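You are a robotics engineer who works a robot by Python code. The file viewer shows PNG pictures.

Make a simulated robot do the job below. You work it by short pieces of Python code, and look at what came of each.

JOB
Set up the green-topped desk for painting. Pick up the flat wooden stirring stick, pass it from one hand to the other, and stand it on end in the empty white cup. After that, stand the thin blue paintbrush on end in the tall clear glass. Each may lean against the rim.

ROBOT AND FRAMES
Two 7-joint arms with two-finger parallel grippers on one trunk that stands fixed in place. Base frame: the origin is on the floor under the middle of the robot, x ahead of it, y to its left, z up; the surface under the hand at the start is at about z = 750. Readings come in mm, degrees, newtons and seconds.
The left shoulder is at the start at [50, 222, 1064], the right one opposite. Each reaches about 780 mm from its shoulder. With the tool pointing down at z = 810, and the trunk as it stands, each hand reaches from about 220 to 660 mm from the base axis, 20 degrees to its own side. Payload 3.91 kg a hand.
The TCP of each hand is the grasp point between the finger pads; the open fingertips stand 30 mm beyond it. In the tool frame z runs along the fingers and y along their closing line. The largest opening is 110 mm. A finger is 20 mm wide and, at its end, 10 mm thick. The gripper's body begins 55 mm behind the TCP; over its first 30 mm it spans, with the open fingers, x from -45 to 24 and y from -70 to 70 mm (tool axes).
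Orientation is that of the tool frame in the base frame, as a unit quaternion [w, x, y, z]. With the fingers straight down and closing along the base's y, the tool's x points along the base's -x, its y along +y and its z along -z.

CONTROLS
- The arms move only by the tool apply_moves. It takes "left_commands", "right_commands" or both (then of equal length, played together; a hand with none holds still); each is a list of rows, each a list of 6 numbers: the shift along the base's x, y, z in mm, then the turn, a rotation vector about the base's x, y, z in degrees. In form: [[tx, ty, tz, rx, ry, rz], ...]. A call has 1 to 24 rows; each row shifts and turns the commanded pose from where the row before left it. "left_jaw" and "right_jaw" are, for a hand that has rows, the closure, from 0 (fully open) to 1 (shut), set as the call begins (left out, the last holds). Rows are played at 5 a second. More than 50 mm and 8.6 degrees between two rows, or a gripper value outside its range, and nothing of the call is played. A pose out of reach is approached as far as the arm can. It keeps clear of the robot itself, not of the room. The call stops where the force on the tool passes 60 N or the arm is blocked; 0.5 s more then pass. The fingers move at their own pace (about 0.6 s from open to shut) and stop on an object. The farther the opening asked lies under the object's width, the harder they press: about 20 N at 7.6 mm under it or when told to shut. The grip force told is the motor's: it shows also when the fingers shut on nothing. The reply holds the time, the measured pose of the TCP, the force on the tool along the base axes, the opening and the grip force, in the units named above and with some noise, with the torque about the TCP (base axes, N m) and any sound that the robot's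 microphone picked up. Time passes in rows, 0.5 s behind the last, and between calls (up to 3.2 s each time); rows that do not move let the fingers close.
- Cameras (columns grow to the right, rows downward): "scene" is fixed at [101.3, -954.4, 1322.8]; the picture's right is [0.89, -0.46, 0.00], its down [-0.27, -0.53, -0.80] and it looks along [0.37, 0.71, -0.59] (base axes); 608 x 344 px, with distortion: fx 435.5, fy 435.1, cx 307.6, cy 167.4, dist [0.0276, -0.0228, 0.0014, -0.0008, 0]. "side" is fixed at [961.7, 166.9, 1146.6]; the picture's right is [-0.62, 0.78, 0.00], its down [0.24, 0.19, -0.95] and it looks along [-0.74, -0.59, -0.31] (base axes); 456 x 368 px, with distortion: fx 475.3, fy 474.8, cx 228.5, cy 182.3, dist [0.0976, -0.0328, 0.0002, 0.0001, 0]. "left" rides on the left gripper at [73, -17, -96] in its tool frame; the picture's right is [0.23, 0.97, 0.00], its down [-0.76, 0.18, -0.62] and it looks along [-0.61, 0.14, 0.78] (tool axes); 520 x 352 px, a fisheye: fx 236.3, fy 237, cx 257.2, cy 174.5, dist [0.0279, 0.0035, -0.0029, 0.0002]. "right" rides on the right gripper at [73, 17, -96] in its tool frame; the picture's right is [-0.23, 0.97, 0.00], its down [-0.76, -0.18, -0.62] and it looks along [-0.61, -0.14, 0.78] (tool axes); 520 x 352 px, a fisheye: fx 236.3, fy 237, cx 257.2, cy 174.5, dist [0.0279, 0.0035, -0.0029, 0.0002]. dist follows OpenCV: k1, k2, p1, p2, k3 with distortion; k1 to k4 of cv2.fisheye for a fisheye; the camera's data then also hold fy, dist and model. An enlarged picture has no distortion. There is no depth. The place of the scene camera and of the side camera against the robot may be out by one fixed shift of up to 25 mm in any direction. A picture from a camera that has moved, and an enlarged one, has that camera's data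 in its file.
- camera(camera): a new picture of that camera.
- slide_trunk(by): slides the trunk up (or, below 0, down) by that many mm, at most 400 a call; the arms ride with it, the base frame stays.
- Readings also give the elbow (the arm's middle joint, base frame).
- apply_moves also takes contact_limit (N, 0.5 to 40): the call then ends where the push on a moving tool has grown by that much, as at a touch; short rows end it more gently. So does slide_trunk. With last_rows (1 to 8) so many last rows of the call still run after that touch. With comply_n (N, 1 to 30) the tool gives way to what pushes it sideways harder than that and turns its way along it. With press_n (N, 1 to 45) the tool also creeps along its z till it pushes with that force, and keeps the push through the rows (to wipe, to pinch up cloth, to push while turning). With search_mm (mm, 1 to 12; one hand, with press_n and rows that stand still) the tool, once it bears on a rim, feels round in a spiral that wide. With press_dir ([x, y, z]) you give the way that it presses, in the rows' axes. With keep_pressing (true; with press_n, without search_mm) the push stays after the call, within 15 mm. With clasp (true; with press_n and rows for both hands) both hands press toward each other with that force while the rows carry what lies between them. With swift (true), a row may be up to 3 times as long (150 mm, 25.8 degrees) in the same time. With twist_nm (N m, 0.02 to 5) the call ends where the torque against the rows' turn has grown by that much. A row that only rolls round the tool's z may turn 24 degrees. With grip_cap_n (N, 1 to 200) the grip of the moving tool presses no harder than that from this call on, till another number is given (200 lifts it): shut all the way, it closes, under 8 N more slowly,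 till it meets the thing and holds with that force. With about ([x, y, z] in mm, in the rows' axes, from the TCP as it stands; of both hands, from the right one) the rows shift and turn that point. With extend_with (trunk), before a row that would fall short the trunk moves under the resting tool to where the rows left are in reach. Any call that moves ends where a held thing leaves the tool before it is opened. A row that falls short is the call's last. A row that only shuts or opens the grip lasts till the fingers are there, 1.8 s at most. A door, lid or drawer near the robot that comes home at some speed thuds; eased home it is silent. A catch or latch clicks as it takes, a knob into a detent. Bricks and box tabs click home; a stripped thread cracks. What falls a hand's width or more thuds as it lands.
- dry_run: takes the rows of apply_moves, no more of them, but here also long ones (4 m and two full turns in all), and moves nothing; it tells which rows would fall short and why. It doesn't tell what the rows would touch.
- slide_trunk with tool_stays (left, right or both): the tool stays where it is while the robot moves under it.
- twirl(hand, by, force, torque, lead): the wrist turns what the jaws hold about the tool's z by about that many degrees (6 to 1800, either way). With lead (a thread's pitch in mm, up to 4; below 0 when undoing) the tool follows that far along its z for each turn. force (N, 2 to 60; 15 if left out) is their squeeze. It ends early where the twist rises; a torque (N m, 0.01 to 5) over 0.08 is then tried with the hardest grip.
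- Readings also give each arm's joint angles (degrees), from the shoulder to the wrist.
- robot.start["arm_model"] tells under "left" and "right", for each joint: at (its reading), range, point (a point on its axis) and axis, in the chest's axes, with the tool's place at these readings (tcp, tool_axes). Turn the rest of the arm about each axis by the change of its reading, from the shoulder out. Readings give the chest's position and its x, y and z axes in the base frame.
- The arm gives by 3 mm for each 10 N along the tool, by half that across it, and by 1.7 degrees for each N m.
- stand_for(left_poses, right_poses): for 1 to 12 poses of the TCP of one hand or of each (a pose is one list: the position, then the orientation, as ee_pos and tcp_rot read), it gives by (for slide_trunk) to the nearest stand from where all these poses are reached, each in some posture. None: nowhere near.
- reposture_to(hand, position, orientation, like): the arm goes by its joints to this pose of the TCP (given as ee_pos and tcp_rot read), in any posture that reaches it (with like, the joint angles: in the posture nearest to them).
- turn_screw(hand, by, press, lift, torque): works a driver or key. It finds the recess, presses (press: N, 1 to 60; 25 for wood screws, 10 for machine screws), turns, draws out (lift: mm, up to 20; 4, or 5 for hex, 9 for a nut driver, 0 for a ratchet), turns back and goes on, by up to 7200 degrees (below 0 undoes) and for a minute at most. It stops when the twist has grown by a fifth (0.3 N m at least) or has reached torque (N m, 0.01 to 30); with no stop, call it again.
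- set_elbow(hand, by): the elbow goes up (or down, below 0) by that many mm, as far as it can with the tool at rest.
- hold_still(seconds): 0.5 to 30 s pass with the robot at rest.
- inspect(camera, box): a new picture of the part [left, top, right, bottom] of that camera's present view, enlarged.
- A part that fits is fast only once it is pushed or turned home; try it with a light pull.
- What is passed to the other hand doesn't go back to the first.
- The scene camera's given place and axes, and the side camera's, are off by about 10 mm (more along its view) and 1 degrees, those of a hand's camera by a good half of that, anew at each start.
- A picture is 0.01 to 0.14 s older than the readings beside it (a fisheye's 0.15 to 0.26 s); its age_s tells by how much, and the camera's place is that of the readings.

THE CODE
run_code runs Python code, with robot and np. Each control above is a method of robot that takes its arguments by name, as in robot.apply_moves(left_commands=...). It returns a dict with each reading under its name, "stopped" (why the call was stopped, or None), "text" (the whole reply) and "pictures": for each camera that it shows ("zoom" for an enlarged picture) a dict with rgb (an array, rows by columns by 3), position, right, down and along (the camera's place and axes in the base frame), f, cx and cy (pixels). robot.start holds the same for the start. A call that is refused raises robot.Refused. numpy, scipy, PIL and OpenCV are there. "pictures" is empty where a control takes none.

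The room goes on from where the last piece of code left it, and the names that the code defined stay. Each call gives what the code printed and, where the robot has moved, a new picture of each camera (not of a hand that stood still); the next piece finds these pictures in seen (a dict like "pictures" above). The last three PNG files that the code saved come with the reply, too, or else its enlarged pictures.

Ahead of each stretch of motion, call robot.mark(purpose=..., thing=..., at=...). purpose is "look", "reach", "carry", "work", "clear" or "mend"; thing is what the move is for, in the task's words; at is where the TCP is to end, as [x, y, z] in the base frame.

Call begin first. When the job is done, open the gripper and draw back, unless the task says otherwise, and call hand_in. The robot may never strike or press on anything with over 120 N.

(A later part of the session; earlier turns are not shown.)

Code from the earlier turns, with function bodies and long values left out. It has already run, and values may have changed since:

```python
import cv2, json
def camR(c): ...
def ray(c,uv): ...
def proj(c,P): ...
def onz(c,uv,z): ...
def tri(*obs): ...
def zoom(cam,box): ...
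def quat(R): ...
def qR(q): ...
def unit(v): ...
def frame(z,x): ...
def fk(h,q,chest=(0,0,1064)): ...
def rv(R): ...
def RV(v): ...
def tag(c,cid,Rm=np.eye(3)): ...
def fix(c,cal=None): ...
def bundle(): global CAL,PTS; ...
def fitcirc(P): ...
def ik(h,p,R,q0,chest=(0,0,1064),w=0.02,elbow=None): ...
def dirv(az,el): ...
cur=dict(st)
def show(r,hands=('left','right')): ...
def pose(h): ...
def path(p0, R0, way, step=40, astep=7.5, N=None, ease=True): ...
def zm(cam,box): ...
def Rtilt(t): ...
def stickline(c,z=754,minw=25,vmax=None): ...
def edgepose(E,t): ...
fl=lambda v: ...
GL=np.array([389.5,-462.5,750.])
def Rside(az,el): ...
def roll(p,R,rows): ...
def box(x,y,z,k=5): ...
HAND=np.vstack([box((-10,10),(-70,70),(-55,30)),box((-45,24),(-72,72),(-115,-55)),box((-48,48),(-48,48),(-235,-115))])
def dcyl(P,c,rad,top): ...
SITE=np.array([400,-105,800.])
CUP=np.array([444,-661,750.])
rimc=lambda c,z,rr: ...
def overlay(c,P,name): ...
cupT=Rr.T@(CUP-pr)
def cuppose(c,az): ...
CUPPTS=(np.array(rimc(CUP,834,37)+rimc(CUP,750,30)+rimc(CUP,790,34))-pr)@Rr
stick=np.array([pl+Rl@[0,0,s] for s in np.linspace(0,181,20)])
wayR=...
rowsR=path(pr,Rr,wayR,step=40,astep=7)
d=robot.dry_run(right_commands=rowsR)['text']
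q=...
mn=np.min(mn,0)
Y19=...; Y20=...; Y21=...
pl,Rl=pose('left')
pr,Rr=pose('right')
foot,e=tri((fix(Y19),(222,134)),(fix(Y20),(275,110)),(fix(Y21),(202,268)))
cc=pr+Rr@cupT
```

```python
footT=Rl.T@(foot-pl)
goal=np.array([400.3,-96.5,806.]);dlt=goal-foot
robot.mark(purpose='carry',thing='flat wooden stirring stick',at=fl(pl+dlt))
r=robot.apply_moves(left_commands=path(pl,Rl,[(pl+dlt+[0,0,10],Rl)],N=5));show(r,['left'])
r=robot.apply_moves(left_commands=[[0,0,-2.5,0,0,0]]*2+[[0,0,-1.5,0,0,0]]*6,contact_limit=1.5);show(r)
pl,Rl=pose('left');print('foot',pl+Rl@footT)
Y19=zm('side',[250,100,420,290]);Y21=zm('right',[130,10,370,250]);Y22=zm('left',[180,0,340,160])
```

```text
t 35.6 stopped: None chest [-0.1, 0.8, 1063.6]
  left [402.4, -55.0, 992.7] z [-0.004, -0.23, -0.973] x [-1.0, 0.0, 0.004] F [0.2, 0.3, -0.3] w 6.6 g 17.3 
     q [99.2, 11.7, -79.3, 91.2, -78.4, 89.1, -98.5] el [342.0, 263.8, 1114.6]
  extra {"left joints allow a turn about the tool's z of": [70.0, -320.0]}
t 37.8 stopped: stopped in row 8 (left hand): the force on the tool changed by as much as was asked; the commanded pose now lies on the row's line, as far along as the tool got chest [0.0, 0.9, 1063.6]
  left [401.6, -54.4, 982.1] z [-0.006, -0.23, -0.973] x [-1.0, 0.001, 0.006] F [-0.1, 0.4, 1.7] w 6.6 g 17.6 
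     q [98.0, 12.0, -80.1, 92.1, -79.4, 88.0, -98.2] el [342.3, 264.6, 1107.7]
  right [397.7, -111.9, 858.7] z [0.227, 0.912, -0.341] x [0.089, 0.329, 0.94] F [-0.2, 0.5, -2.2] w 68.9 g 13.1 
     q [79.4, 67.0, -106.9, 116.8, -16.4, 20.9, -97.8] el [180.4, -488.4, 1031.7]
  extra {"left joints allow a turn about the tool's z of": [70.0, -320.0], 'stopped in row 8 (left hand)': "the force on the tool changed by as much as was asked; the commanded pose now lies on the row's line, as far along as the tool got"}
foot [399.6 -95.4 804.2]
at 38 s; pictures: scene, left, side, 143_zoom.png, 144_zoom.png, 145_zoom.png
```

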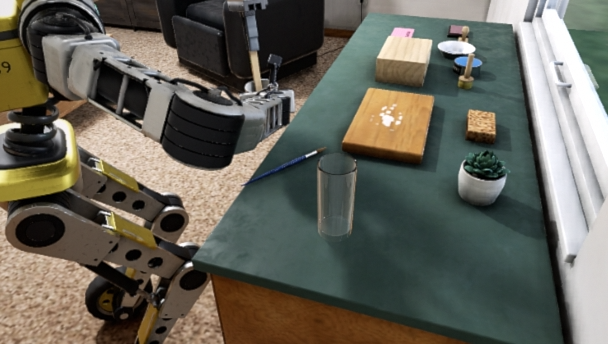

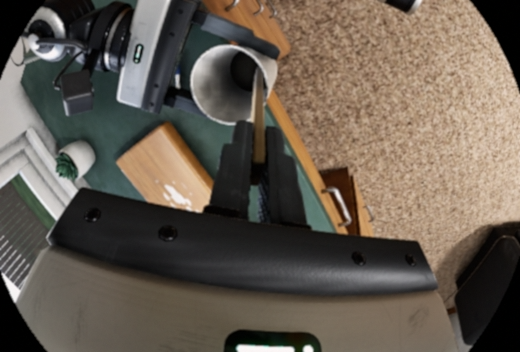

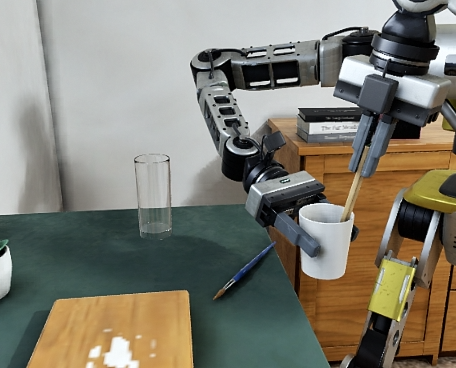

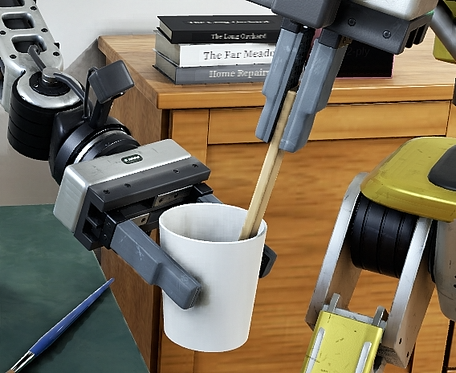

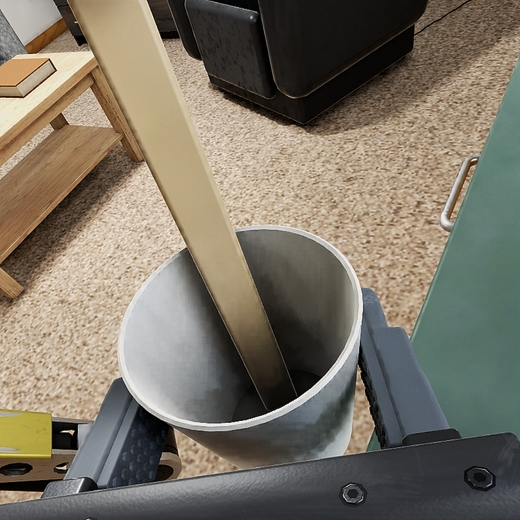

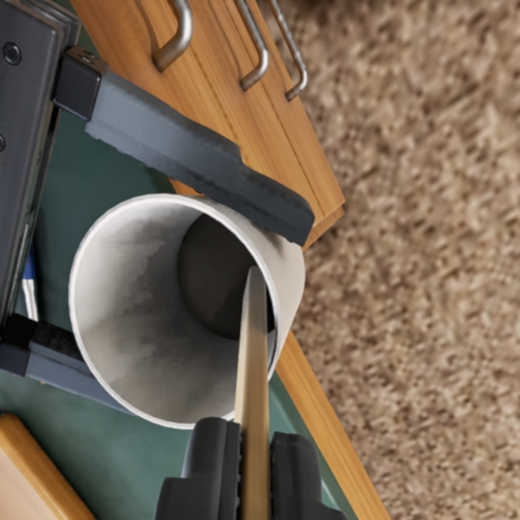

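```python
pl,Rl=pose('left')
Lend=np.array([395,50,1065.])
robot.mark(purpose='clear',thing='flat wooden stirring stick',at=fl(Lend))
rowsL=[[0]*6]*2+path(pl,Rl,[(pl-Rl[:,2]*58,Rl),(Lend,Rl)],step=30)
r=robot.apply_moves(left_commands=rowsL,left_jaw=0.5);show(r)
Y19=zm('side',[250,100,420,290]);Y21=zm('right',[100,0,340,240])
```

```text
t 40.3 stopped: None chest [0.0, 0.9, 1063.6]
  left [397.3, 48.9, 1066.5] z [-0.002, -0.229, -0.974] x [-1.0, 0.002, 0.002] F [0.3, -0.5, -0.7] w 55.0 g 0.0 
     q [103.7, 27.5, -71.1, 97.9, -69.9, 99.9, -103.3] el [313.8, 342.3, 1133.9]
  right [397.7, -112.0, 858.8] z [0.226, 0.913, -0.34] x [0.09, 0.328, 0.94] F [-0.1, -0.5, -1.5] w 68.9 g 13.5 
     q [79.4, 67.1, -106.8, 116.8, -16.4, 20.9, -97.8] el [180.4, -488.4, 1031.7]
  extra {"left joints allow a turn about the tool's z of": [70.0, -320.0]}
at 40 s; pictures: scene, left, side, 148_zoom.png, 149_zoom.png
```

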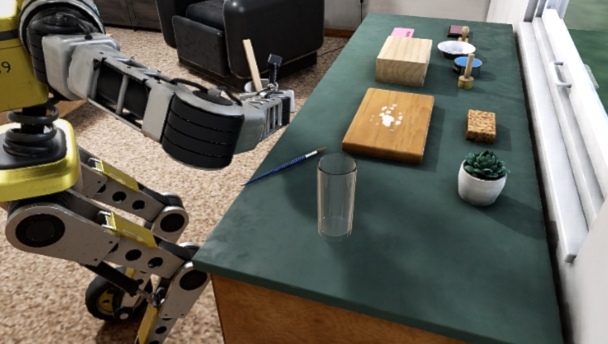

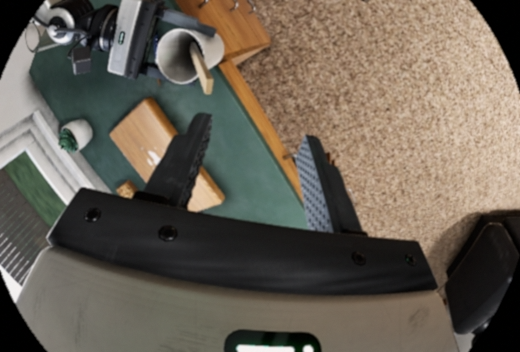

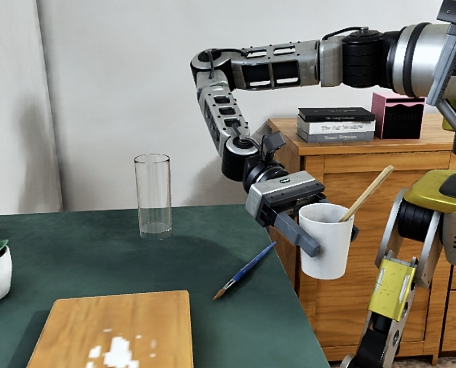

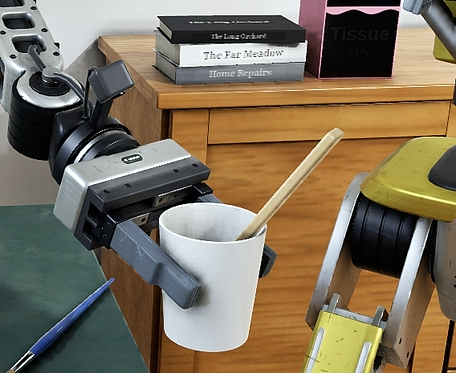

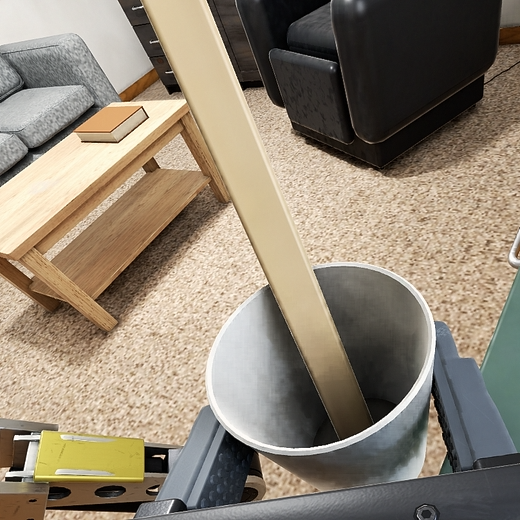

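```python
Y22=zm('left',[145,15,235,105]);Y20=zm('scene',[225,25,305,105])
pr,Rr=pose('right')
HOME=np.array([447,-656.5,750.])
wayR=[cuppose([386,-175,813],65),cuppose([384,-300,900],50),cuppose([400,-450,938],33),cuppose([425,-588,915],15),cuppose(HOME+[-2,0,55],1),cuppose(HOME+[0,0,9],0)]
rowsR=path(pr,Rr,wayR,N=24);print(np.linalg.norm(np.array(rowsR)[:,:3],axis=1))
print(robot.dry_run(right_commands=rowsR[:-1]+[fl(np.array(rowsR[-1])+[0,0,-10,0,0,0])])['text'])
q=np.array(cur['right_joint angles']);mn=[]
for p,R in roll(pr,Rr,np.array(rowsR)):
    q,e1,e2,el,wr=ik('right',p,R,q);fore=el+np.linspace(0,1,10)[:,None]*(wr-el)
    mn.append([dcyl(p+HAND@R.T,GL,32,897),dcyl(p+CUPPTS@R.T,GL,32,897),dcyl(fore,GL,32,897)-50,q[5]])
print(np.min(mn,0),q)
```

```text
[15.7 30.8 28.9 28.6 30.8 31.9 31.2 29.3 29.6 30.7 31.  30.7 29.9 31.  32.8 32.2 29.  24.2 28.9 33.8 34.3 30.5 29.7 15.6]
every row is in reach
[41.2 34.4 63.6 19.5] [  86.3   88.8 -128.4   64.8   45.    32.1 -129.4]
at 40 s; pictures: scene, side, 151_zoom.png, 152_zoom.png
```

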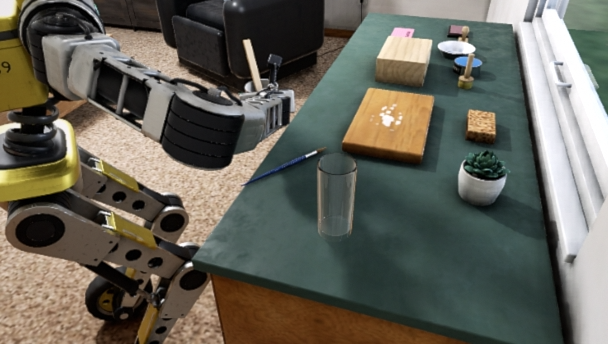

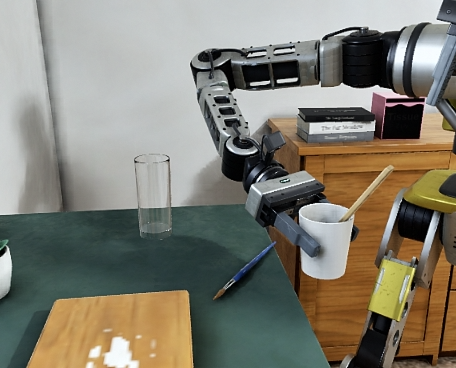

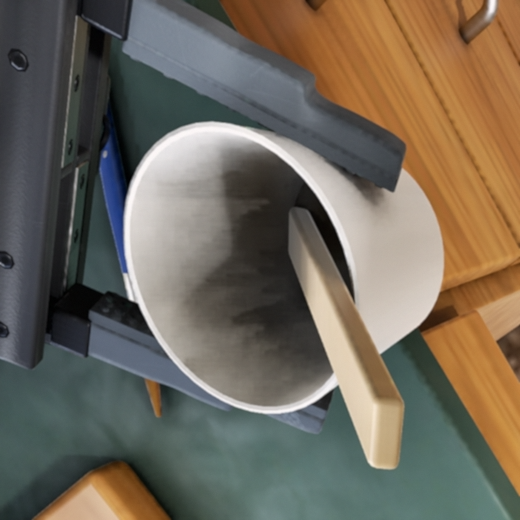

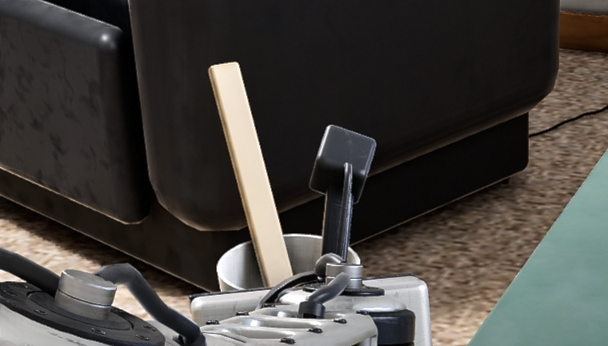

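```python
top,e=tri((fix(Y19),(338,132)),(fix(Y20),(223,65)),(fix(Y22),(386,434)));ft=onz(fix(Y22),(298,232),806)
print('top',top,e,'foot',ft,'len',np.linalg.norm(top-ft),'lean',np.degrees(np.arccos(unit(top-ft)[2])))
robot.mark(purpose='carry',thing='white cup with the stick',at=fl(cuppose(HOME,0)[0]))
r=robot.apply_moves(right_commands=rowsR);show(r,['right'])
pr,Rr=pose('right');print('cup foot',pr+Rr@cupT)
if not r['stopped']:
    r=robot.apply_moves(right_commands=[[0,0,-3,0,0,0]]*2+[[0,0,-1.5,0,0,0]]*5,contact_limit=2.5);show(r,['right'])
    pr,Rr=pose('right');print('cup foot',pr+Rr@cupT)
Y19=zm('side',[0,110,150,245]);Y20=zm('scene',[370,170,560,330])
```

```text
top [400.2 -24.5 964.1] [2.1, 1.1, 1.8] foot [ 398.4 -126.5  806. ] len 188.1835916310984 lean 32.825000910877456
t 45.5 stopped: None chest [0.0, 0.8, 1063.4]
  right [439.0, -658.3, 814.6] z [0.938, -0.001, -0.345] x [0.345, -0.002, 0.938] F [1.1, 0.7, -0.5] w 68.3 g 13.1 
     q [93.0, 88.8, -135.4, 64.6, 45.1, 32.3, -129.2] el [70.4, -519.4, 1051.8]
  extra {"right joints allow a turn about the tool's z of": [300.0, -40.0]}
cup foot [ 446.2 -658.2  757.2]
t 47.1 stopped: stopped in row 6 (right hand): the force on the tool changed by as much as was asked; the commanded pose now lies on the row's line, as far along as the tool got chest [-0.1, 0.9, 1063.4]
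  right [438.2, -657.1, 807.1] z [0.94, -0.004, -0.341] x [0.341, -0.002, 0.94] F [0.3, 0.3, 0.4] w 68.3 g 13.1 
     q [90.7, 87.4, -136.0, 63.7, 49.7, 33.8, -132.2] el [78.5, -517.1, 1049.8]
  extra {"right joints allow a turn about the tool's z of": [300.0, -40.0], 'stopped in row 6 (right hand)': "the force on the tool changed by as much as was asked; the commanded pose now lies on the row's line, as far along as the tool got"}
cup foot [ 445.7 -657.1  749.7]
at 47 s; pictures: scene, right, side, 157_zoom.png, 158_zoom.png
```

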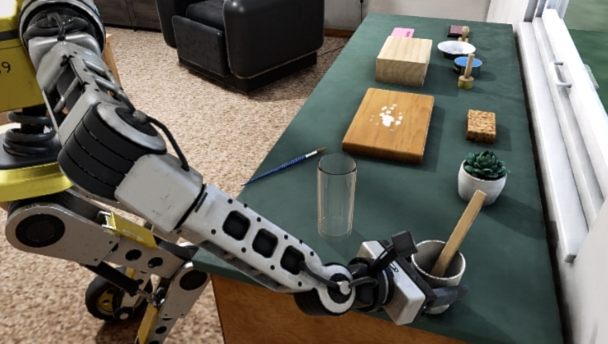

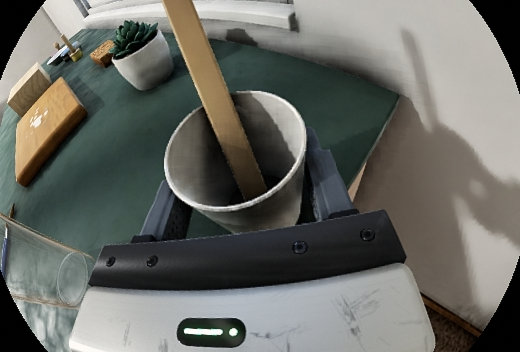

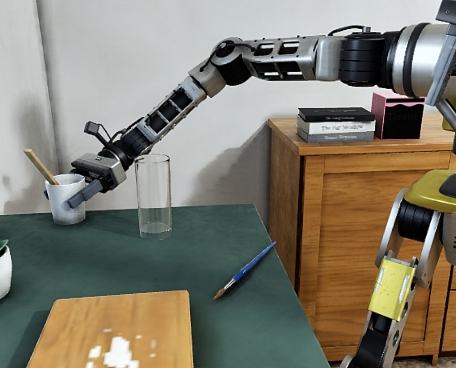

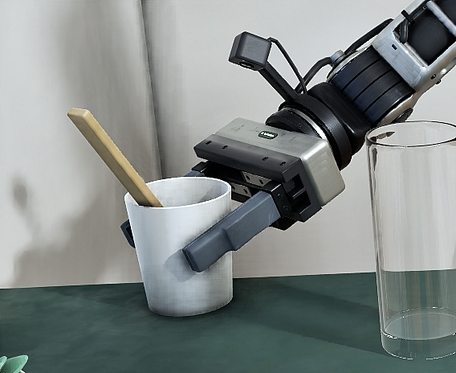

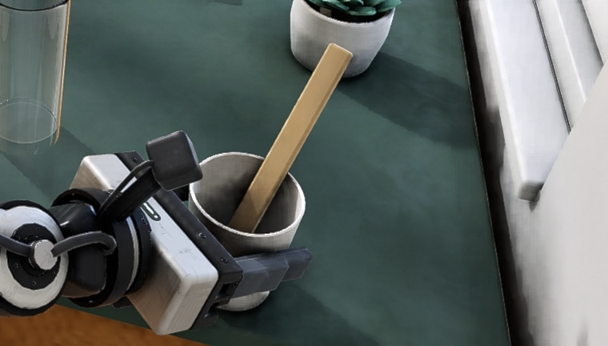

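```python
pr,Rr=pose('right')
b=unit((PTS['brush_tip']-PTS['brush_end'])*[1,1,0]);baz=np.degrees(np.arctan2(b[1],b[0]))
GB=PTS['brush_end']+b*155;GB[2]=780.5;Rb=frame([0,0,-1],b);print(GB,baz)
wayR=[(pr-Rr[:,2]*82,Rr),([352,-612,942],Rside(12,-28)),([385,-440,978],Rside(12,-58)),([425,-275,915],Rside(baz,-84)),(GB+[0,0,60],Rb),(GB+[0,0,22],Rb)]
rowsR=[[0]*6]*2+path(pr,Rr,wayR,step=42,astep=7);print(len(rowsR),np.linalg.norm(np.array(rowsR)[:,:3],axis=1),np.linalg.norm(np.array(rowsR)[:,3:],axis=1).max())
d=robot.dry_run(right_commands=rowsR)['text'];print(d)
q=np.array(cur['right_joint angles']);mn=[];PP=roll(pr,Rr,np.array(rowsR))
for p,R in PP:
    q,e1,e2,el,wr=ik('right',p,R,q);fore=el+np.linspace(0,1,10)[:,None]*(wr-el)
    mn.append([dcyl(p+HAND@R.T,GL,32,897),dcyl(fore,GL,32,897)-50,dcyl(p+HAND@R.T,HOME,37,834)]);print(p,q,np.array(mn[-1]))
```

```text
[ 434.  -235.4  780.5] 10.03511900688405
21 [ 0.   0.  24.7 42.5 24.2 40.3 45.6 30.2 31.8 39.4 42.7 41.5 37.5 39.9 41.3 39.8 35.5 34.9 41.1 37.2 19.4] 6.316646654304799
every row is in reach
[ 438.2 -657.1  807.1] [  90.4   87.2 -136.    63.6   50.5   34.  -132.7] [ 90.4 151.1 -29.8]
[ 438.2 -657.1  807.1] [  90.4   87.2 -136.    63.6   50.5   34.  -132.7] [ 90.4 151.1 -29.8]
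[ 413.7 -657.1  810.4] [  91.2   92.8 -133.6   67.9   44.6   32.9 -131.5] [ 91.9 165.7 -29.1]
[ 373.3 -656.9  823.5] [  86.9  101.8 -125.    74.7   34.7   31.8 -127.4] [ 92.6 192.6   5.6]
[ 359.3 -655.9  843.1] [  80.7  105.7 -115.9   77.7   26.    31.8 -120.2] [ 90.8 204.4  20.9]
[ 355.  -645.2  881.8] [  68.6  109.4  -99.8   81.6   12.5   33.2 -106.5] [ 78.6 212.2  40.4]
[ 352.5 -627.   923.6] [ 58.1 113.7 -85.8  86.1   3.3  35.6 -95.4] [ 63.  221.9  73.6]
[ 352.2 -606.1  945.5] [ 50.2 116.9 -76.6  90.2  -2.1  36.7 -87.9] [ 51.7 224.6  91.2]
[ 355.9 -576.8  957.2] [ 38.6 121.6 -66.1  97.4  -6.6  32.8 -78.5] [ 39.7 216.  100.3]
[ 363.1 -539.3  966.9] [ 26.3 127.5 -55.7 104.7  -8.4  28.9 -69.7] [ 42.3 206.4 112. ]
[ 372.  -498.1  973.8] [ 14.8 134.8 -45.9 110.8  -7.9  26.  -61.7] [ 47.7 200.7 129.6]
[ 381.1 -457.8  977.5] [  5.2 142.8 -37.5 114.9  -6.   25.  -54.5] [ 50.2 200.8 152.3]
[ 389.2 -421.1  976.9] [  0.8 146.  -29.  117.1 -17.3  26.4 -36.3] [ 48.8 203.5 175.5]
[ 398.2 -383.   969.5] [ -3.7 146.  -18.9 118.3 -31.7  29.6 -15.3] [ 40.9 203.7 200.1]
[ 407.6 -345.   956.4] [-10.6 146.   -8.2 118.  -41.   33.9   0.6] [ 38.  203.3 226.2]
[ 416.4 -310.1  939.4] [-19.1 146.    2.4 116.  -46.9  39.2  12.4] [ 59.8 204.3 251.9]
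[ 423.6 -281.1  920.2] [-28.3 146.   12.2 112.7 -50.6  45.3  20.5] [ 86.2 206.7 274.5]
[ 429.  -257.4  895.2] [-37.1 146.   20.  110.1 -54.9  48.4  27. ] [106.2 205.  293.7]
[ 433.3 -238.5  858.9] [-47.2 146.   26.8 107.2 -60.4  49.9  32.8] [114.6 195.8 310.6]
[ 434.  -235.4  821.9] [-54.6 146.   29.1 105.1 -64.8  48.6  35.4] [116.9 175.5 311.2]
[ 434.  -235.4  802.5] [-58.  146.   29.6 104.3 -67.5  47.1  36.9] [116.9 163.6 309.1]
at 47 s; pictures: scene, side
```

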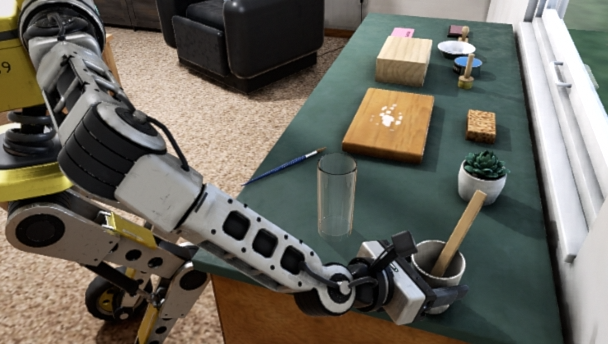

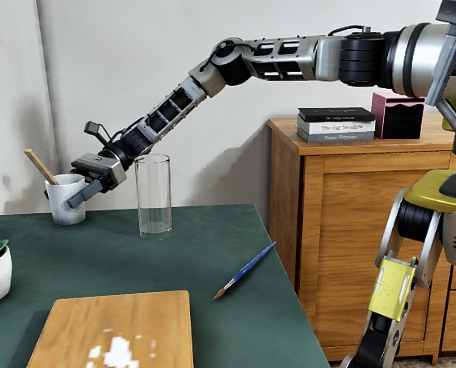

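```python
def sim(p,R,q,rows,verbose=False):
    mn=[];Q=[]
    for p,R in roll(p,R,np.array(rows)):
        q,e1,e2,el,wr=ik('right',p,R,q);fore=el+np.linspace(0,1,10)[:,None]*(wr-el)
        mn.append([dcyl(p+HAND@R.T,GL,32,897),dcyl(fore,GL,32,897)-50,q[5],-e1]);Q.append(q)
        if verbose: print(p,q,el,np.array(mn[-1]))
    return q,el,np.min(mn,0),np.abs(np.diff(Q,axis=0)).sum().round(),np.max(Q,0)[1].round()
q0=np.array(cur['right_joint angles'])
cands={}
for nm,(P2,R2,P3,R3,R4) in {
 'a':([356,-610,942],Rside(15,-27),[400,-440,978],Rside(42,-50),Rside(30,-82)),
 'b':([356,-610,942],Rside(15,-27),[400,-440,978],frame(dirv(55,-45),dirv(25,40)),frame(dirv(70,-78),b)),
 'c':([362,-610,945],Rside(15,-27),[420,-440,982],frame(dirv(45,-50),dirv(15,40)),frame(dirv(50,-80),b)),
 'd':([362,-610,945],Rside(18,-27),[420,-440,982],frame(dirv(60,-45),dirv(10,40)),frame(dirv(85,-75),b))}.items():
    way=[(pr-Rr[:,2]*82,Rr),(P2,R2),(P3,R3),([430,-275,915],R4),(GB+[0,0,60],Rb),(GB+[0,0,22],Rb)]
    rows=[[0]*6]*2+path(pr,Rr,way,step=42,astep=7.5);cands[nm]=rows
    print(nm,len(rows),sim(pr,Rr,q0,rows),np.linalg.norm(np.array(rows)[:,:3],axis=1).max().round(1),np.linalg.norm(np.array(rows)[:,3:],axis=1).max().round(1))
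```

```text
a 23 (array([-58. , 146. ,  29.6, 104.3, -67.5,  47.1,  36.9]), array([ 273.1, -380.5, 1183.2]), array([ 40.4, 151.1,  31.8,  -0. ]), np.float64(775.0), np.float64(146.0)) 45.5 6.7
b 23 (array([-58. , 146. ,  29.6, 104.3, -67.5,  47.1,  36.9]), array([ 273.1, -380.5, 1183.2]), array([ 40.4, 151.1,  31.8,  -0. ]), np.float64(793.0), np.float64(146.0)) 45.9 6.8
c 21 (array([-58. , 146. ,  29.6, 104.3, -67.5,  47.1,  36.9]), array([ 273.1, -380.5, 1183.2]), array([ 44.4, 151.1,  31.8,  -0. ]), np.float64(768.0), np.float64(146.0)) 46.3 6.9
d 23 (array([  55. ,   48.4,  -57.9,  104.3, -110.8,   99.5,   37.7]), array([ 228.3, -433.8,  952.3]), array([41.3, 71.8, 31.9, -0. ]), np.float64(774.0), np.float64(112.0)) 45.9 6.7
at 47 s; pictures: none, as the robot has not moved
```

```python
way=[(pr-Rr[:,2]*82,Rr),([362,-610,945],Rside(18,-27)),([385,-520,978],Rside(33,-35))]
rows1=[[0]*6]*2+path(pr,Rr,way,step=42,astep=7.5)
qa=sim(pr,Rr,q0,rows1)[0];print(qa)
for qa_ in (qa,ik('right',*way[-1],np.array([75,110,-85,97,-26,50,-74.]))[0]):
  qb=ik('right',[432,-245,900],Rb,np.array([85,55,-75,104,-104,97,41.]));print(qb)
  for t in np.linspace(0,1,9):
    P,Q,pts=fk('right',qa_+(qb[0]-qa_)*t);print('  ',P,np.round(Q[:,2],2).tolist(),pts[3],round(dcyl(P+HAND@Q.T,GL,32,897)))
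sim(pr,Rr,q0,cands['d'],True);print(robot.dry_run(right_commands=cands['d'])['text'])
```

```text
[ 46.8 111.8 -59.5  92.4 -22.1  51.  -74.2]
(array([ 81.8,  54.4, -74.7, 106.2, -92.2,  99.7,  41. ]), 0.0, 0.0, array([ 237.8, -453. , 1042.5]), array([ 432.1, -244.9, 1090. ]))
   [ 385. -520.  978.] [0.69, 0.45, -0.57] [ -12.  -505.  1136.2] 56
   [ 391.  -469.2  944.5] [0.54, 0.57, -0.62] [  10.7 -514.7 1108. ] 16
   [ 393.8 -420.9  918.6] [0.37, 0.65, -0.67] [  37.9 -519.7 1083.3] -4
   [ 395.  -377.7  899.3] [0.21, 0.66, -0.72] [  68.7 -520.  1063. ] -15
   [ 396.3 -341.   886.1] [0.06, 0.61, -0.79] [ 102.1 -515.5 1047.7] -11
   [ 399.8 -310.8  878.9] [-0.04, 0.51, -0.86] [ 136.9 -506.4 1037.9] 12
   [ 406.9 -286.   878.2] [-0.09, 0.36, -0.93] [ 172.  -492.8 1033.8] 45
   [ 417.9 -264.8  885. ] [-0.08, 0.18, -0.98] [ 206.  -474.9 1035.4] 81
   [ 432. -245.  900.] [0.0, -0.0, -1.0] [ 237.8 -453.  1042.5] 122
(array([ 81.8,  54.4, -74.7, 106.2, -92.2,  99.7,  41. ]), 0.0, 0.0, array([ 237.8, -453. , 1042.5]), array([ 432.1, -244.9, 1090. ]))
   [ 385. -520.  978.] [0.69, 0.45, -0.57] [ -18.6 -511.2 1092.2] 56
   [ 399.6 -470.1  954.3] [0.54, 0.54, -0.65] [  13.6 -517.9 1080.8] 27
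   [ 408.  -424.8  934.3] [0.38, 0.57, -0.72] [  46.7 -520.5 1070.6] 15
   [ 412.5 -384.7  918.2] [0.24, 0.56, -0.79] [  80.4 -519.  1061.9] 17
   [ 415.1 -350.   906. ] [0.11, 0.5, -0.86] [ 114.  -513.5 1054.7] 13
   [ 417.6 -320.   897.7] [0.02, 0.4, -0.92] [ 147.  -504.  1049.2] 22
   [ 421.  -293.4  893.9] [-0.03, 0.28, -0.96] [ 179.  -490.6 1045.3] 51
   [ 425.9 -268.9  894.5] [-0.04, 0.14, -0.99] [ 209.4 -473.5 1043.1] 85
   [ 432. -245.  900.] [0.0, -0.0, -1.0] [ 237.8 -453.  1042.5] 122
[ 438.2 -657.1  807.1] [  90.4   87.2 -136.    63.6   50.5   34.  -132.7] [  78.5 -518.9 1049.9] [ 90.4 151.1  34.   -0. ]
[ 438.2 -657.1  807.1] [  90.4   87.2 -136.    63.6   50.5   34.  -132.7] [  78.5 -518.9 1049.9] [ 90.4 151.1  34.   -0. ]
[ 413.3 -657.1  810.4] [  91.2   92.9 -133.5   67.9   44.6   32.9 -131.6] [  49.8 -520.2 1050.3] [ 91.9 165.9  32.9  -0. ]
[ 372.1 -656.9  823.1] [  86.9  102.  -125.    74.7   34.8   31.9 -127.5] [   3.8 -516.8 1055.1] [ 92.6 193.5  31.9  -0. ]
[ 361.1 -656.   841.9] [  81.2  105.1 -116.7   76.9   26.4   32.5 -120.6] [ -11.  -514.3 1064.4] [ 90.8 204.   32.5  -0. ]
[ 361.3 -645.7  879.3] [  70.8  107.5 -101.6   78.6   11.6   36.1 -106.7] [ -18.1 -512.  1083.5] [ 78.  211.6  36.1  -0. ]
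[ 361.6 -627.8  921.6] [ 62.3 110.5 -87.7  81.4   0.4  40.7 -95.2] [ -25.3 -508.  1104.6] [ 61.8 221.3  40.7  -0. ]
[ 362.1 -608.2  946. ] [ 57.2 111.9 -79.2  82.7  -6.3  45.7 -88.4] [ -25.9 -505.7 1117.5] [ 52.9 227.4  45.7  -0. ]
[ 367.1 -586.   956.6] [ 50.8 112.  -70.6  84.2 -12.7  49.4 -78.7] [ -18.8 -505.2 1128.7] [ 47.8 223.6  49.4  -0. ]
[ 377.7 -558.9  965.6] [ 44.9 111.  -61.4  85.5 -19.   53.1 -68.7] [  -7.  -506.3 1134.9] [ 51.5 214.6  53.1  -0. ]
[ 391.1 -528.6  972.8] [ 39.3 108.7 -51.4  86.3 -25.6  57.4 -58.5] [   8.7 -509.2 1134.2] [ 53.5 203.7  57.4  -0. ]
[ 404.5 -496.7  978.1] [ 34.5 104.4 -40.7  86.7 -33.1  63.  -47.8] [  27.6 -513.7 1123.4] [ 51.9 193.5  63.   -0. ]
[ 415.2 -464.7  981.2] [ 33.4  97.1 -30.8  86.6 -43.1  71.2 -36.1] [  49.8 -518.9 1095.5] [ 48.1 185.2  71.2  -0. ]
[ 420.6 -434.2  981.9] [ 38.5  88.9 -27.3  87.8 -52.9  79.6 -24.8] [  73.1 -519.7 1063.5] [ 44.6 178.   79.6  -0. ]
[ 423.1 -402.4  977.6] [ 43.3  84.3 -27.4  93.9 -62.9  82.8 -11.2] [  89.3 -517.5 1048.2] [ 41.3 172.2  82.8  -0. ]
[ 425.  -368.9  968. ] [ 48.4  78.7 -29.8  99.1 -71.6  87.2   1.3] [ 112.5 -512.2 1031.8] [ 45.1 160.9  87.2  -0. ]
[ 426.6 -336.   954.3] [ 53.   72.5 -33.5 102.8 -78.7  92.1  12.4] [ 139.9 -502.8 1017.1] [ 55.3 145.8  92.1  -0. ]
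[ 428.1 -305.6  937.6] [ 56.5  66.1 -37.9 104.7 -84.4  96.8  21.9] [ 168.5 -489.5 1004.5] [ 69.3 128.7  96.8  -0. ]
[ 429.6 -279.7  919.1] [ 59.1  60.  -42.5 104.6 -88.7 101.2  29.5] [ 195.2 -473.3  994.1] [ 79.9 111.8 101.2  -0. ]
[ 431.7 -256.8  894.1] [ 60.   54.9 -47.5 105.8 -95.5 103.3  34.6] [ 215.6 -457.2  984.1] [ 95.1  98.3 103.3  -0. ]
[ 433.7 -238.3  858.1] [  59.4   50.1  -53.2  106.1 -103.6  104.1   38.1] [ 231.1 -440.3  970.9] [111.7  84.3 104.1  -0. ]
[ 434.  -235.4  821.6] [  56.9   48.5  -56.8  105.1 -109.   101.9   38.3] [ 231.6 -434.2  958.7] [116.9  75.8 101.9  -0. ]
[ 434.  -235.4  802.5] [  55.    48.4  -57.9  104.3 -110.8   99.5   37.7] [ 228.3 -433.8  952.3] [116.9  71.8  99.5  -0. ]
every row is in reach
at 47 s; pictures: scene, side
```

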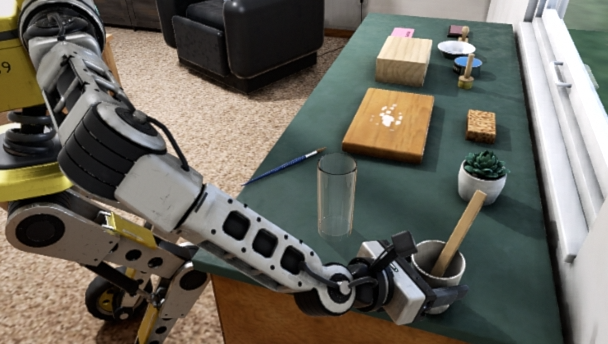

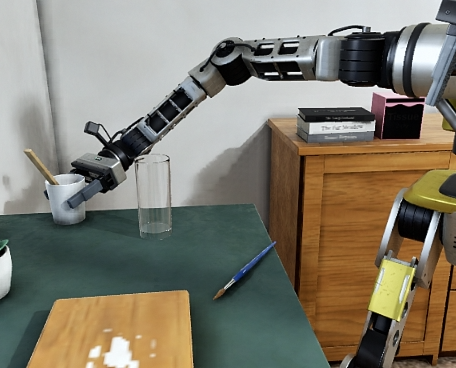

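```python
way=[(pr-Rr[:,2]*82,Rr),([362,-610,945],Rside(20,-27))]
rows=[[0]*6]*2+path(pr,Rr,way,step=38,astep=7.5);print(np.linalg.norm(np.array(rows)[:,:3],axis=1))
robot.mark(purpose='clear',thing='white cup with the stick',at=[362.,-610.,945.])
r=robot.apply_moves(right_commands=rows,right_jaw=0);show(r,['right'])
pr,Rr=pose('right')
way=[([420,-440,982],frame(dirv(60,-45),dirv(10,40))),([430,-275,915],frame(dirv(85,-75),b)),(GB+[0,0,62],Rb),(GB+[0,0,22],Rb)]
rows=path(pr,Rr,way,step=40,astep=7.5);print(len(rows),sim(pr,Rr,np.array(cur['right_joint angles']),rows),np.linalg.norm(np.array(rows)[:,:3],axis=1).max())
print(robot.dry_run(right_commands=rows+[[0,0,-23,0,0,0]])['text'])
Y23=zm('side',[190,220,300,310]);print(proj(fix(Y23),[PTS['brush_tip'],PTS['brush_end']]))
```

```text
[ 0.   0.  22.6 40.5 21.8 22.2 32.7 41.1 23. ]
t 49.5 stopped: None chest [-0.1, 0.9, 1063.8]
  right [361.1, -611.2, 943.6] z [0.834, 0.306, -0.459] x [0.431, 0.157, 0.888] F [-0.4, -0.7, -0.1] w 109.6 g 0.1 
     q [58.4, 110.8, -80.0, 80.4, -7.0, 48.6, -89.5] el [-23.4, -507.2, 1112.2]
  extra {"right joints allow a turn about the tool's z of": [300.0, -100.0]}
15 (array([  57. ,   49.2,  -60.6,  104.3, -109.6,   98. ,   38.2]), array([ 229.5, -436.2,  959.2]), array([41.6, 73.1, 49.4, -0. ]), np.float64(480.0), np.float64(111.0)) 39.96003031218339
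every row is in reach
[[ 96.4 327.2]
 [353.5  91.1]]
at 50 s; pictures: scene, right, side, 166_zoom.png
```

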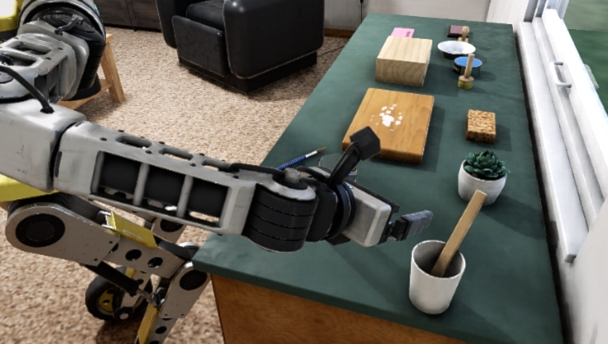

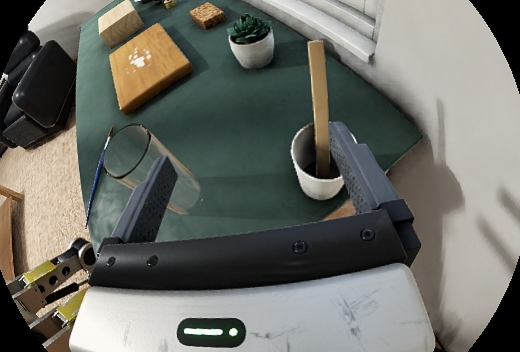

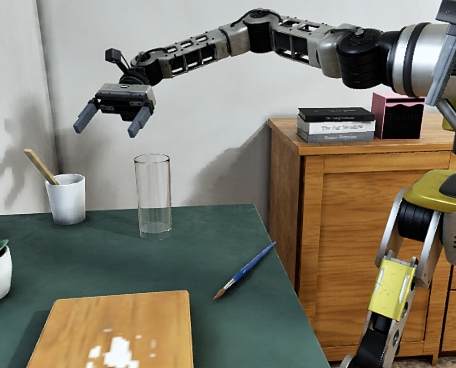

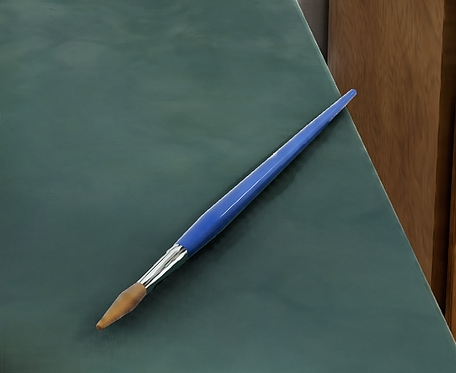

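```python
robot.mark(purpose='reach',thing='thin blue paintbrush',at=fl(GB))
r=robot.apply_moves(right_commands=rows+[[0]*6],right_jaw=1-34/110);show(r,['right'])
Y24=zm('right',[160,20,340,200]);Y23=zm('side',[190,220,300,310])
pr,Rr=pose('right')
print(proj(fix(Y23),[PTS['brush_tip'],PTS['brush_end']]),proj(fix(Y24),[PTS['brush_tip'],PTS['brush_fer']]))
```

```text
t 53.0 stopped: None chest [-0.1, 0.9, 1063.4]
  right [435.1, -234.6, 803.6] z [0.008, -0.001, -1.0] x [0.985, 0.171, 0.008] F [0.0, 1.0, 0.0] w 33.9 g 0.0 
     q [58.3, 49.7, -62.2, 104.5, -109.1, 97.0, 38.8] el [227.3, -436.7, 960.6]
  extra {"right joints allow a turn about the tool's z of": [140.0, -210.0]}
[[ 96.4 327.2]
 [353.5  91.1]] [[181.5 115. ]
 [246.6 344. ]]
at 53 s; pictures: scene, right, side, 169_zoom.png, 170_zoom.png
```

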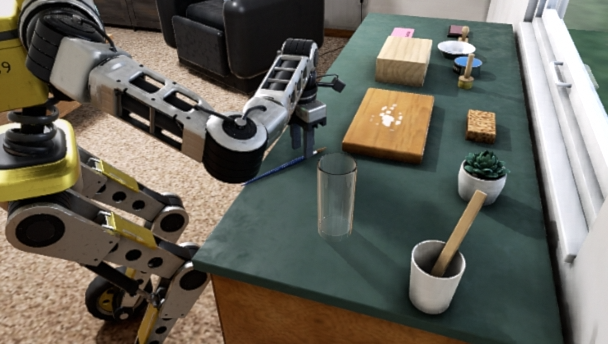

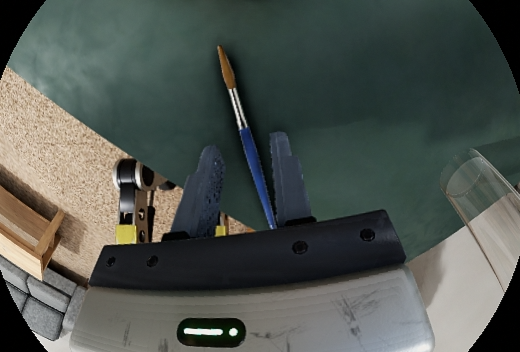

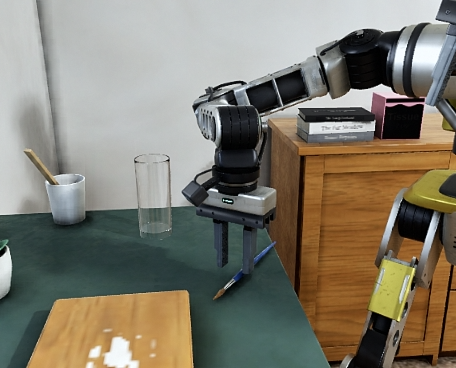

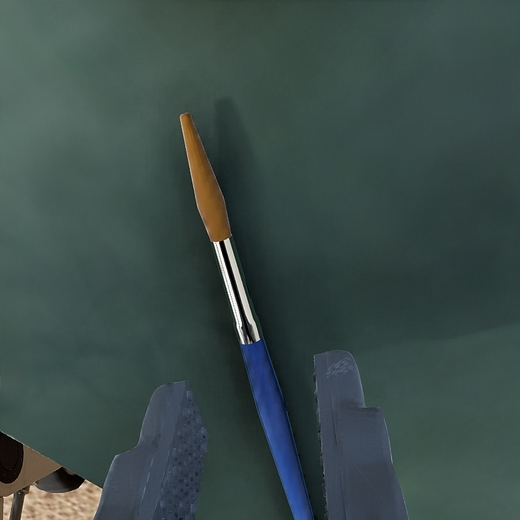

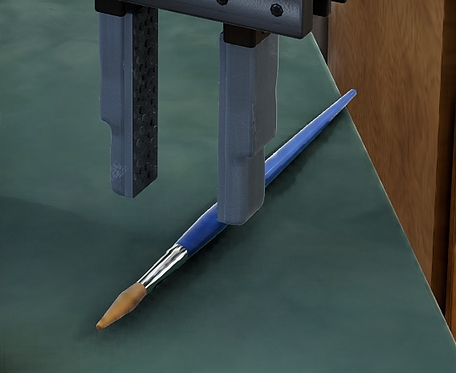

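```python
fy=fix(Y24);im=Y24['rgb'].astype(int);m=(im[...,2]>im[...,1]+18)&(im[...,2]>im[...,0]*1.6)
nl,lab,stt,_=cv2.connectedComponentsWithStats(m.astype(np.uint8)); m=lab==lab[400,268]
nb=np.array([-b[1],b[0],0])
for v in range(346,520,12):
    xs=np.where(m[v])[0]
    if len(xs):
        P1,P2=onz(fy,(xs[0]-.5,v),755),onz(fy,(xs[-1]+.5,v),755);M=(P1+P2)/2
        print(v,'s %.1f dia %.1f off %.1f'%((M-PTS['brush_end'])@b,abs((P1-P2)@nb),(M-pr)@nb))
for nm,uv,uv2 in(('tip',(184.5,114),(97,327)),('fer',(251.5,342),(182,248))):
    P,e=tri((fy,uv),(fix(Y23),uv2));print(nm,P,e,(P-PTS['brush_end'])@b,(P-pr)@nb)
print('tcp s',(pr-PTS['brush_end'])@b)
```

```text
346 s 163.1 dia 7.5 off -1.4
358 s 159.0 dia 7.6 off -1.6
370 s 154.7 dia 8.1 off -1.6
382 s 150.3 dia 8.5 off -1.6
394 s 145.8 dia 8.9 off -1.7
406 s 141.2 dia 9.1 off -1.5
418 s 136.4 dia 8.9 off -1.6
430 s 131.4 dia 8.7 off -1.6
442 s 126.3 dia 8.5 off -1.6
454 s 121.0 dia 8.4 off -1.6
466 s 115.5 dia 8.2 off -1.7
478 s 109.7 dia 8.3 off -1.9
490 s 103.8 dia 8.1 off -1.9
502 s 97.7 dia 7.9 off -1.9
514 s 91.3 dia 7.7 off -2.0
tip [ 502.  -223.8  756.5] [0.4, 0.4] 223.96896525146573 -0.9801268599391555
fer [ 442.6 -233.9  756.1] [1.4, 1.4] 163.79372701954284 -0.6155082160415436
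tcp s 156.25347002844072
at 53 s; pictures: none, as the robot has not moved
```

```python
s=-nb*1.2-b*1.0
r=robot.apply_moves(right_commands=[fl([s[0],s[1],-14,0,0.3,0]),[0,0,-5,0,0,0],[0,0,-2.3,0,0,0],[0,0,-1.2,0,0,0]],contact_limit=2.5);show(r,['right'])
Y23=zm('side',[190,220,300,310])
im=Y23['rgb'].astype(int);print(im[305,122],im[125,320])
still=(im[305,122,0]>im[305,122,1]+15) and (im[122,322,2]>im[122,322,1]+20)
print('brush in place',still)
if still:
    dz=min(0,780.9-cur['right_ee_pos'][2]) if not r['stopped'] else 0
    r=robot.apply_moves(right_commands=[[0,0,dz,0,0,0],[0]*6],right_jaw=1,grip_cap_n=12);show(r,['right'])
Y24=zm('right',[160,20,340,200]);Y23=zm('side',[190,220,300,310])
```

```text
t 54.5 stopped: None chest [-0.1, 0.9, 1063.4]
  right [433.9, -235.1, 781.1] z [-0.0, 0.002, -1.0] x [0.986, 0.169, 0.0] F [-0.3, -0.7, -0.4] w 33.9 g 0.1 
     q [56.2, 49.4, -63.2, 103.1, -110.7, 94.5, 37.9] el [228.5, -437.8, 953.6]
  extra {"right joints allow a turn about the tool's z of": [140.0, -210.0]}
[162 119  64] [ 69 100 168]
brush in place True
t 56.1 stopped: None chest [-0.1, 0.9, 1063.4]
  right [434.0, -235.1, 781.2] z [0.0, 0.0, -1.0] x [0.986, 0.169, 0.0] F [0.1, -1.1, -0.8] w 7.7 g 15.9 
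     q [56.2, 49.3, -63.2, 103.1, -110.7, 94.5, 38.0] el [228.5, -437.8, 953.6]
  extra {"right joints allow a turn about the tool's z of": [140.0, -210.0]}
at 56 s; pictures: scene, right, side, 173_zoom.png, 175_zoom.png, 176_zoom.png
```

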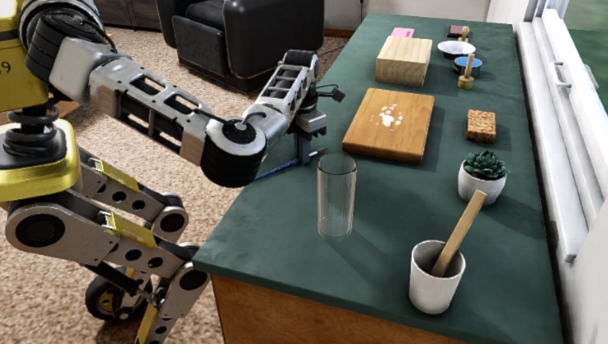

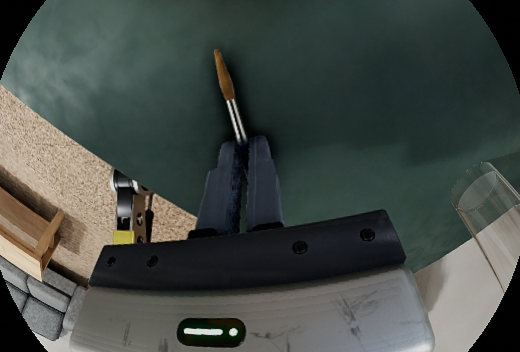

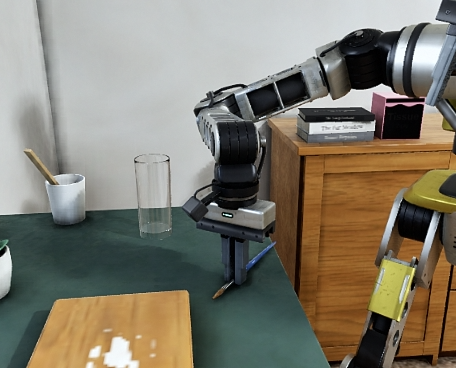

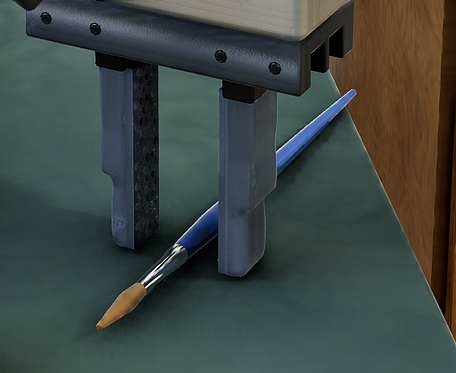

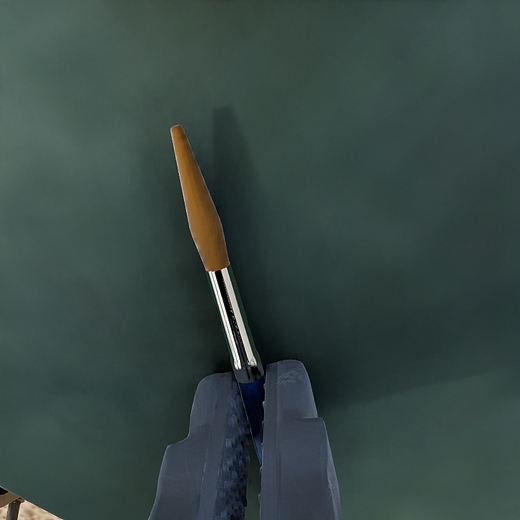

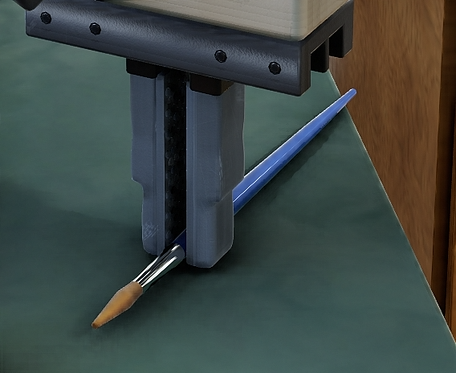

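```python
pr,Rr=pose('right');q0=np.array(cur['right_joint angles'])
endT=Rr.T@(PTS['brush_end']-pr);print(endT)
BR=np.array([endT+(np.array([69,0,24.5])-endT)*s for s in np.linspace(0,1,23)])
plans={}
for az in (40,50,60):
    Rf=Rside(az,-11);Pf=GL+[0,0,172]-dirv(az,0)*8-Rf@endT
    way=[(pr+[0,0,55],Rr),([432,-280,965],frame(dirv(az+15,-62),dirv(18,25))),([412,-375,1066],Rside(az,-28)),(Pf,Rf)]
    rows=path(pr,Rr,way,step=40,astep=7);full=rows+[[0,0,-40,0,0,0]]*4;plans[az]=(rows,Pf,Rf)
    PP=roll(pr,Rr,np.array(rows))
    print(az,len(rows),Pf,sim(pr,Rr,q0,rows),'\n   ',sim(pr,Rr,q0,full)[:2],'brush-glass',min(dcyl(p+BR@R.T,GL,32,897) for p,R in PP),'low',min((p+R@endT)[2] for p,R in PP),robot.dry_run(right_commands=full)['text'])
```

```text
[-155.1    1.1   29.5]
40 17 [ 383.1 -466.4 1079.9] (array([ 80.7, 110.8, -74.5,  98.1, -14. ,  54.5, -74.1]), array([ -35.6, -507.4, 1083.6]), array([96.7, 73.2, 47.2, -0. ]), np.float64(468.0), np.float64(111.0)) 
    (array([  85.4,  106.7, -107.4,   95.2,    3.1,   50.5, -109.3]), array([ -17.5, -512.8, 1063.6])) brush-glass 21.51144005626315 low 770.2719117014345 every row is in reach
50 18 [ 383.9 -467.5 1079.9] (array([ 67.4, 106.2, -64.9,  88.9,  -7.4,  67. , -81.5]), array([  -7.2, -513.2, 1097. ]), array([95.5, 73.2, 56.8, -0. ]), np.float64(461.0), np.float64(106.0)) 
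    (array([  63.6,  100.4,  -90.3,   85.9,    7.2,   63.9, -113.4]), array([  19.4, -518.6, 1079.1])) brush-glass 21.02863098308444 low 770.2263856623273 every row is in reach
60 19 [ 384.9 -468.4 1079.9] (array([ 53.1, 100.6, -51.3,  79.2,  -6. ,  79.8, -84.6]), array([  26.2, -517.7, 1097.6]), array([94.8, 73.2, 67.9, -0. ]), np.float64(444.0), np.float64(101.0)) 
    (array([  44.8,   94.6,  -71.1,   76.1,    4.1,   76.6, -112.8]), array([  50.9, -520.4, 1072.3])) brush-glass 20.79231827590195 low 770.3533098075023 every row is in reach
at 56 s; pictures: scene, side
```

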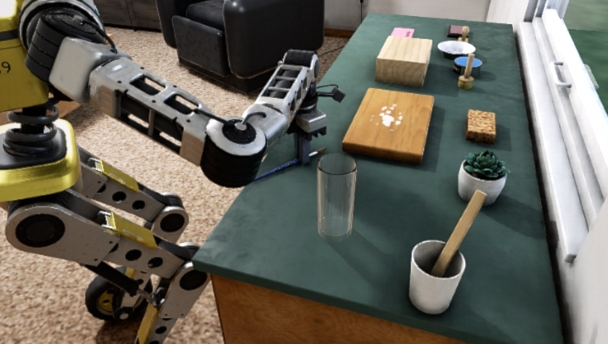

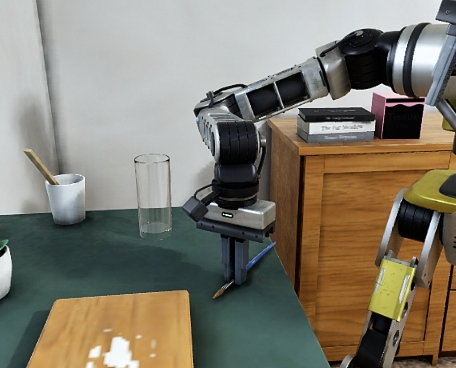

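```python
rows,Pf,Rf=plans[40]
robot.mark(purpose='carry',thing='thin blue paintbrush',at=fl(Pf-[0,0,159]))
r=robot.apply_moves(right_commands=rows+[[0]*6]);show(r,['right'])
pr,Rr=pose('right')
Y25=zm('side',[110,100,200,180]);Y26=zm('scene',[295,105,380,185]);Y27=zm('side',[60,0,250,170])
for c in (Y25,Y26,Y27): print(proj(fix(c),[pr+Rr@endT,PTS['glass_top']]))
```

```text
t 60.2 stopped: None chest [-0.1, 0.9, 1063.4]
  right [383.1, -468.6, 1079.7] z [0.752, 0.632, -0.19] x [0.146, 0.122, 0.982] F [-0.7, -0.2, 0.4] w 7.5 g 15.8 
     q [75.1, 111.3, -71.2, 97.8, -10.6, 54.3, -76.8] el [-37.9, -504.0, 1091.6]
  extra {"right joints allow a turn about the tool's z of": [300.0, -110.0]}
[[208.  211.5]
 [212.5 280.7]]
[[299.2 212.2]
 [302.7 252.6]]
[[217.2 317.9]
 [219.4 350.8]]
at 60 s; pictures: scene, right, side, 183_zoom.png, 184_zoom.png, 185_zoom.png
```

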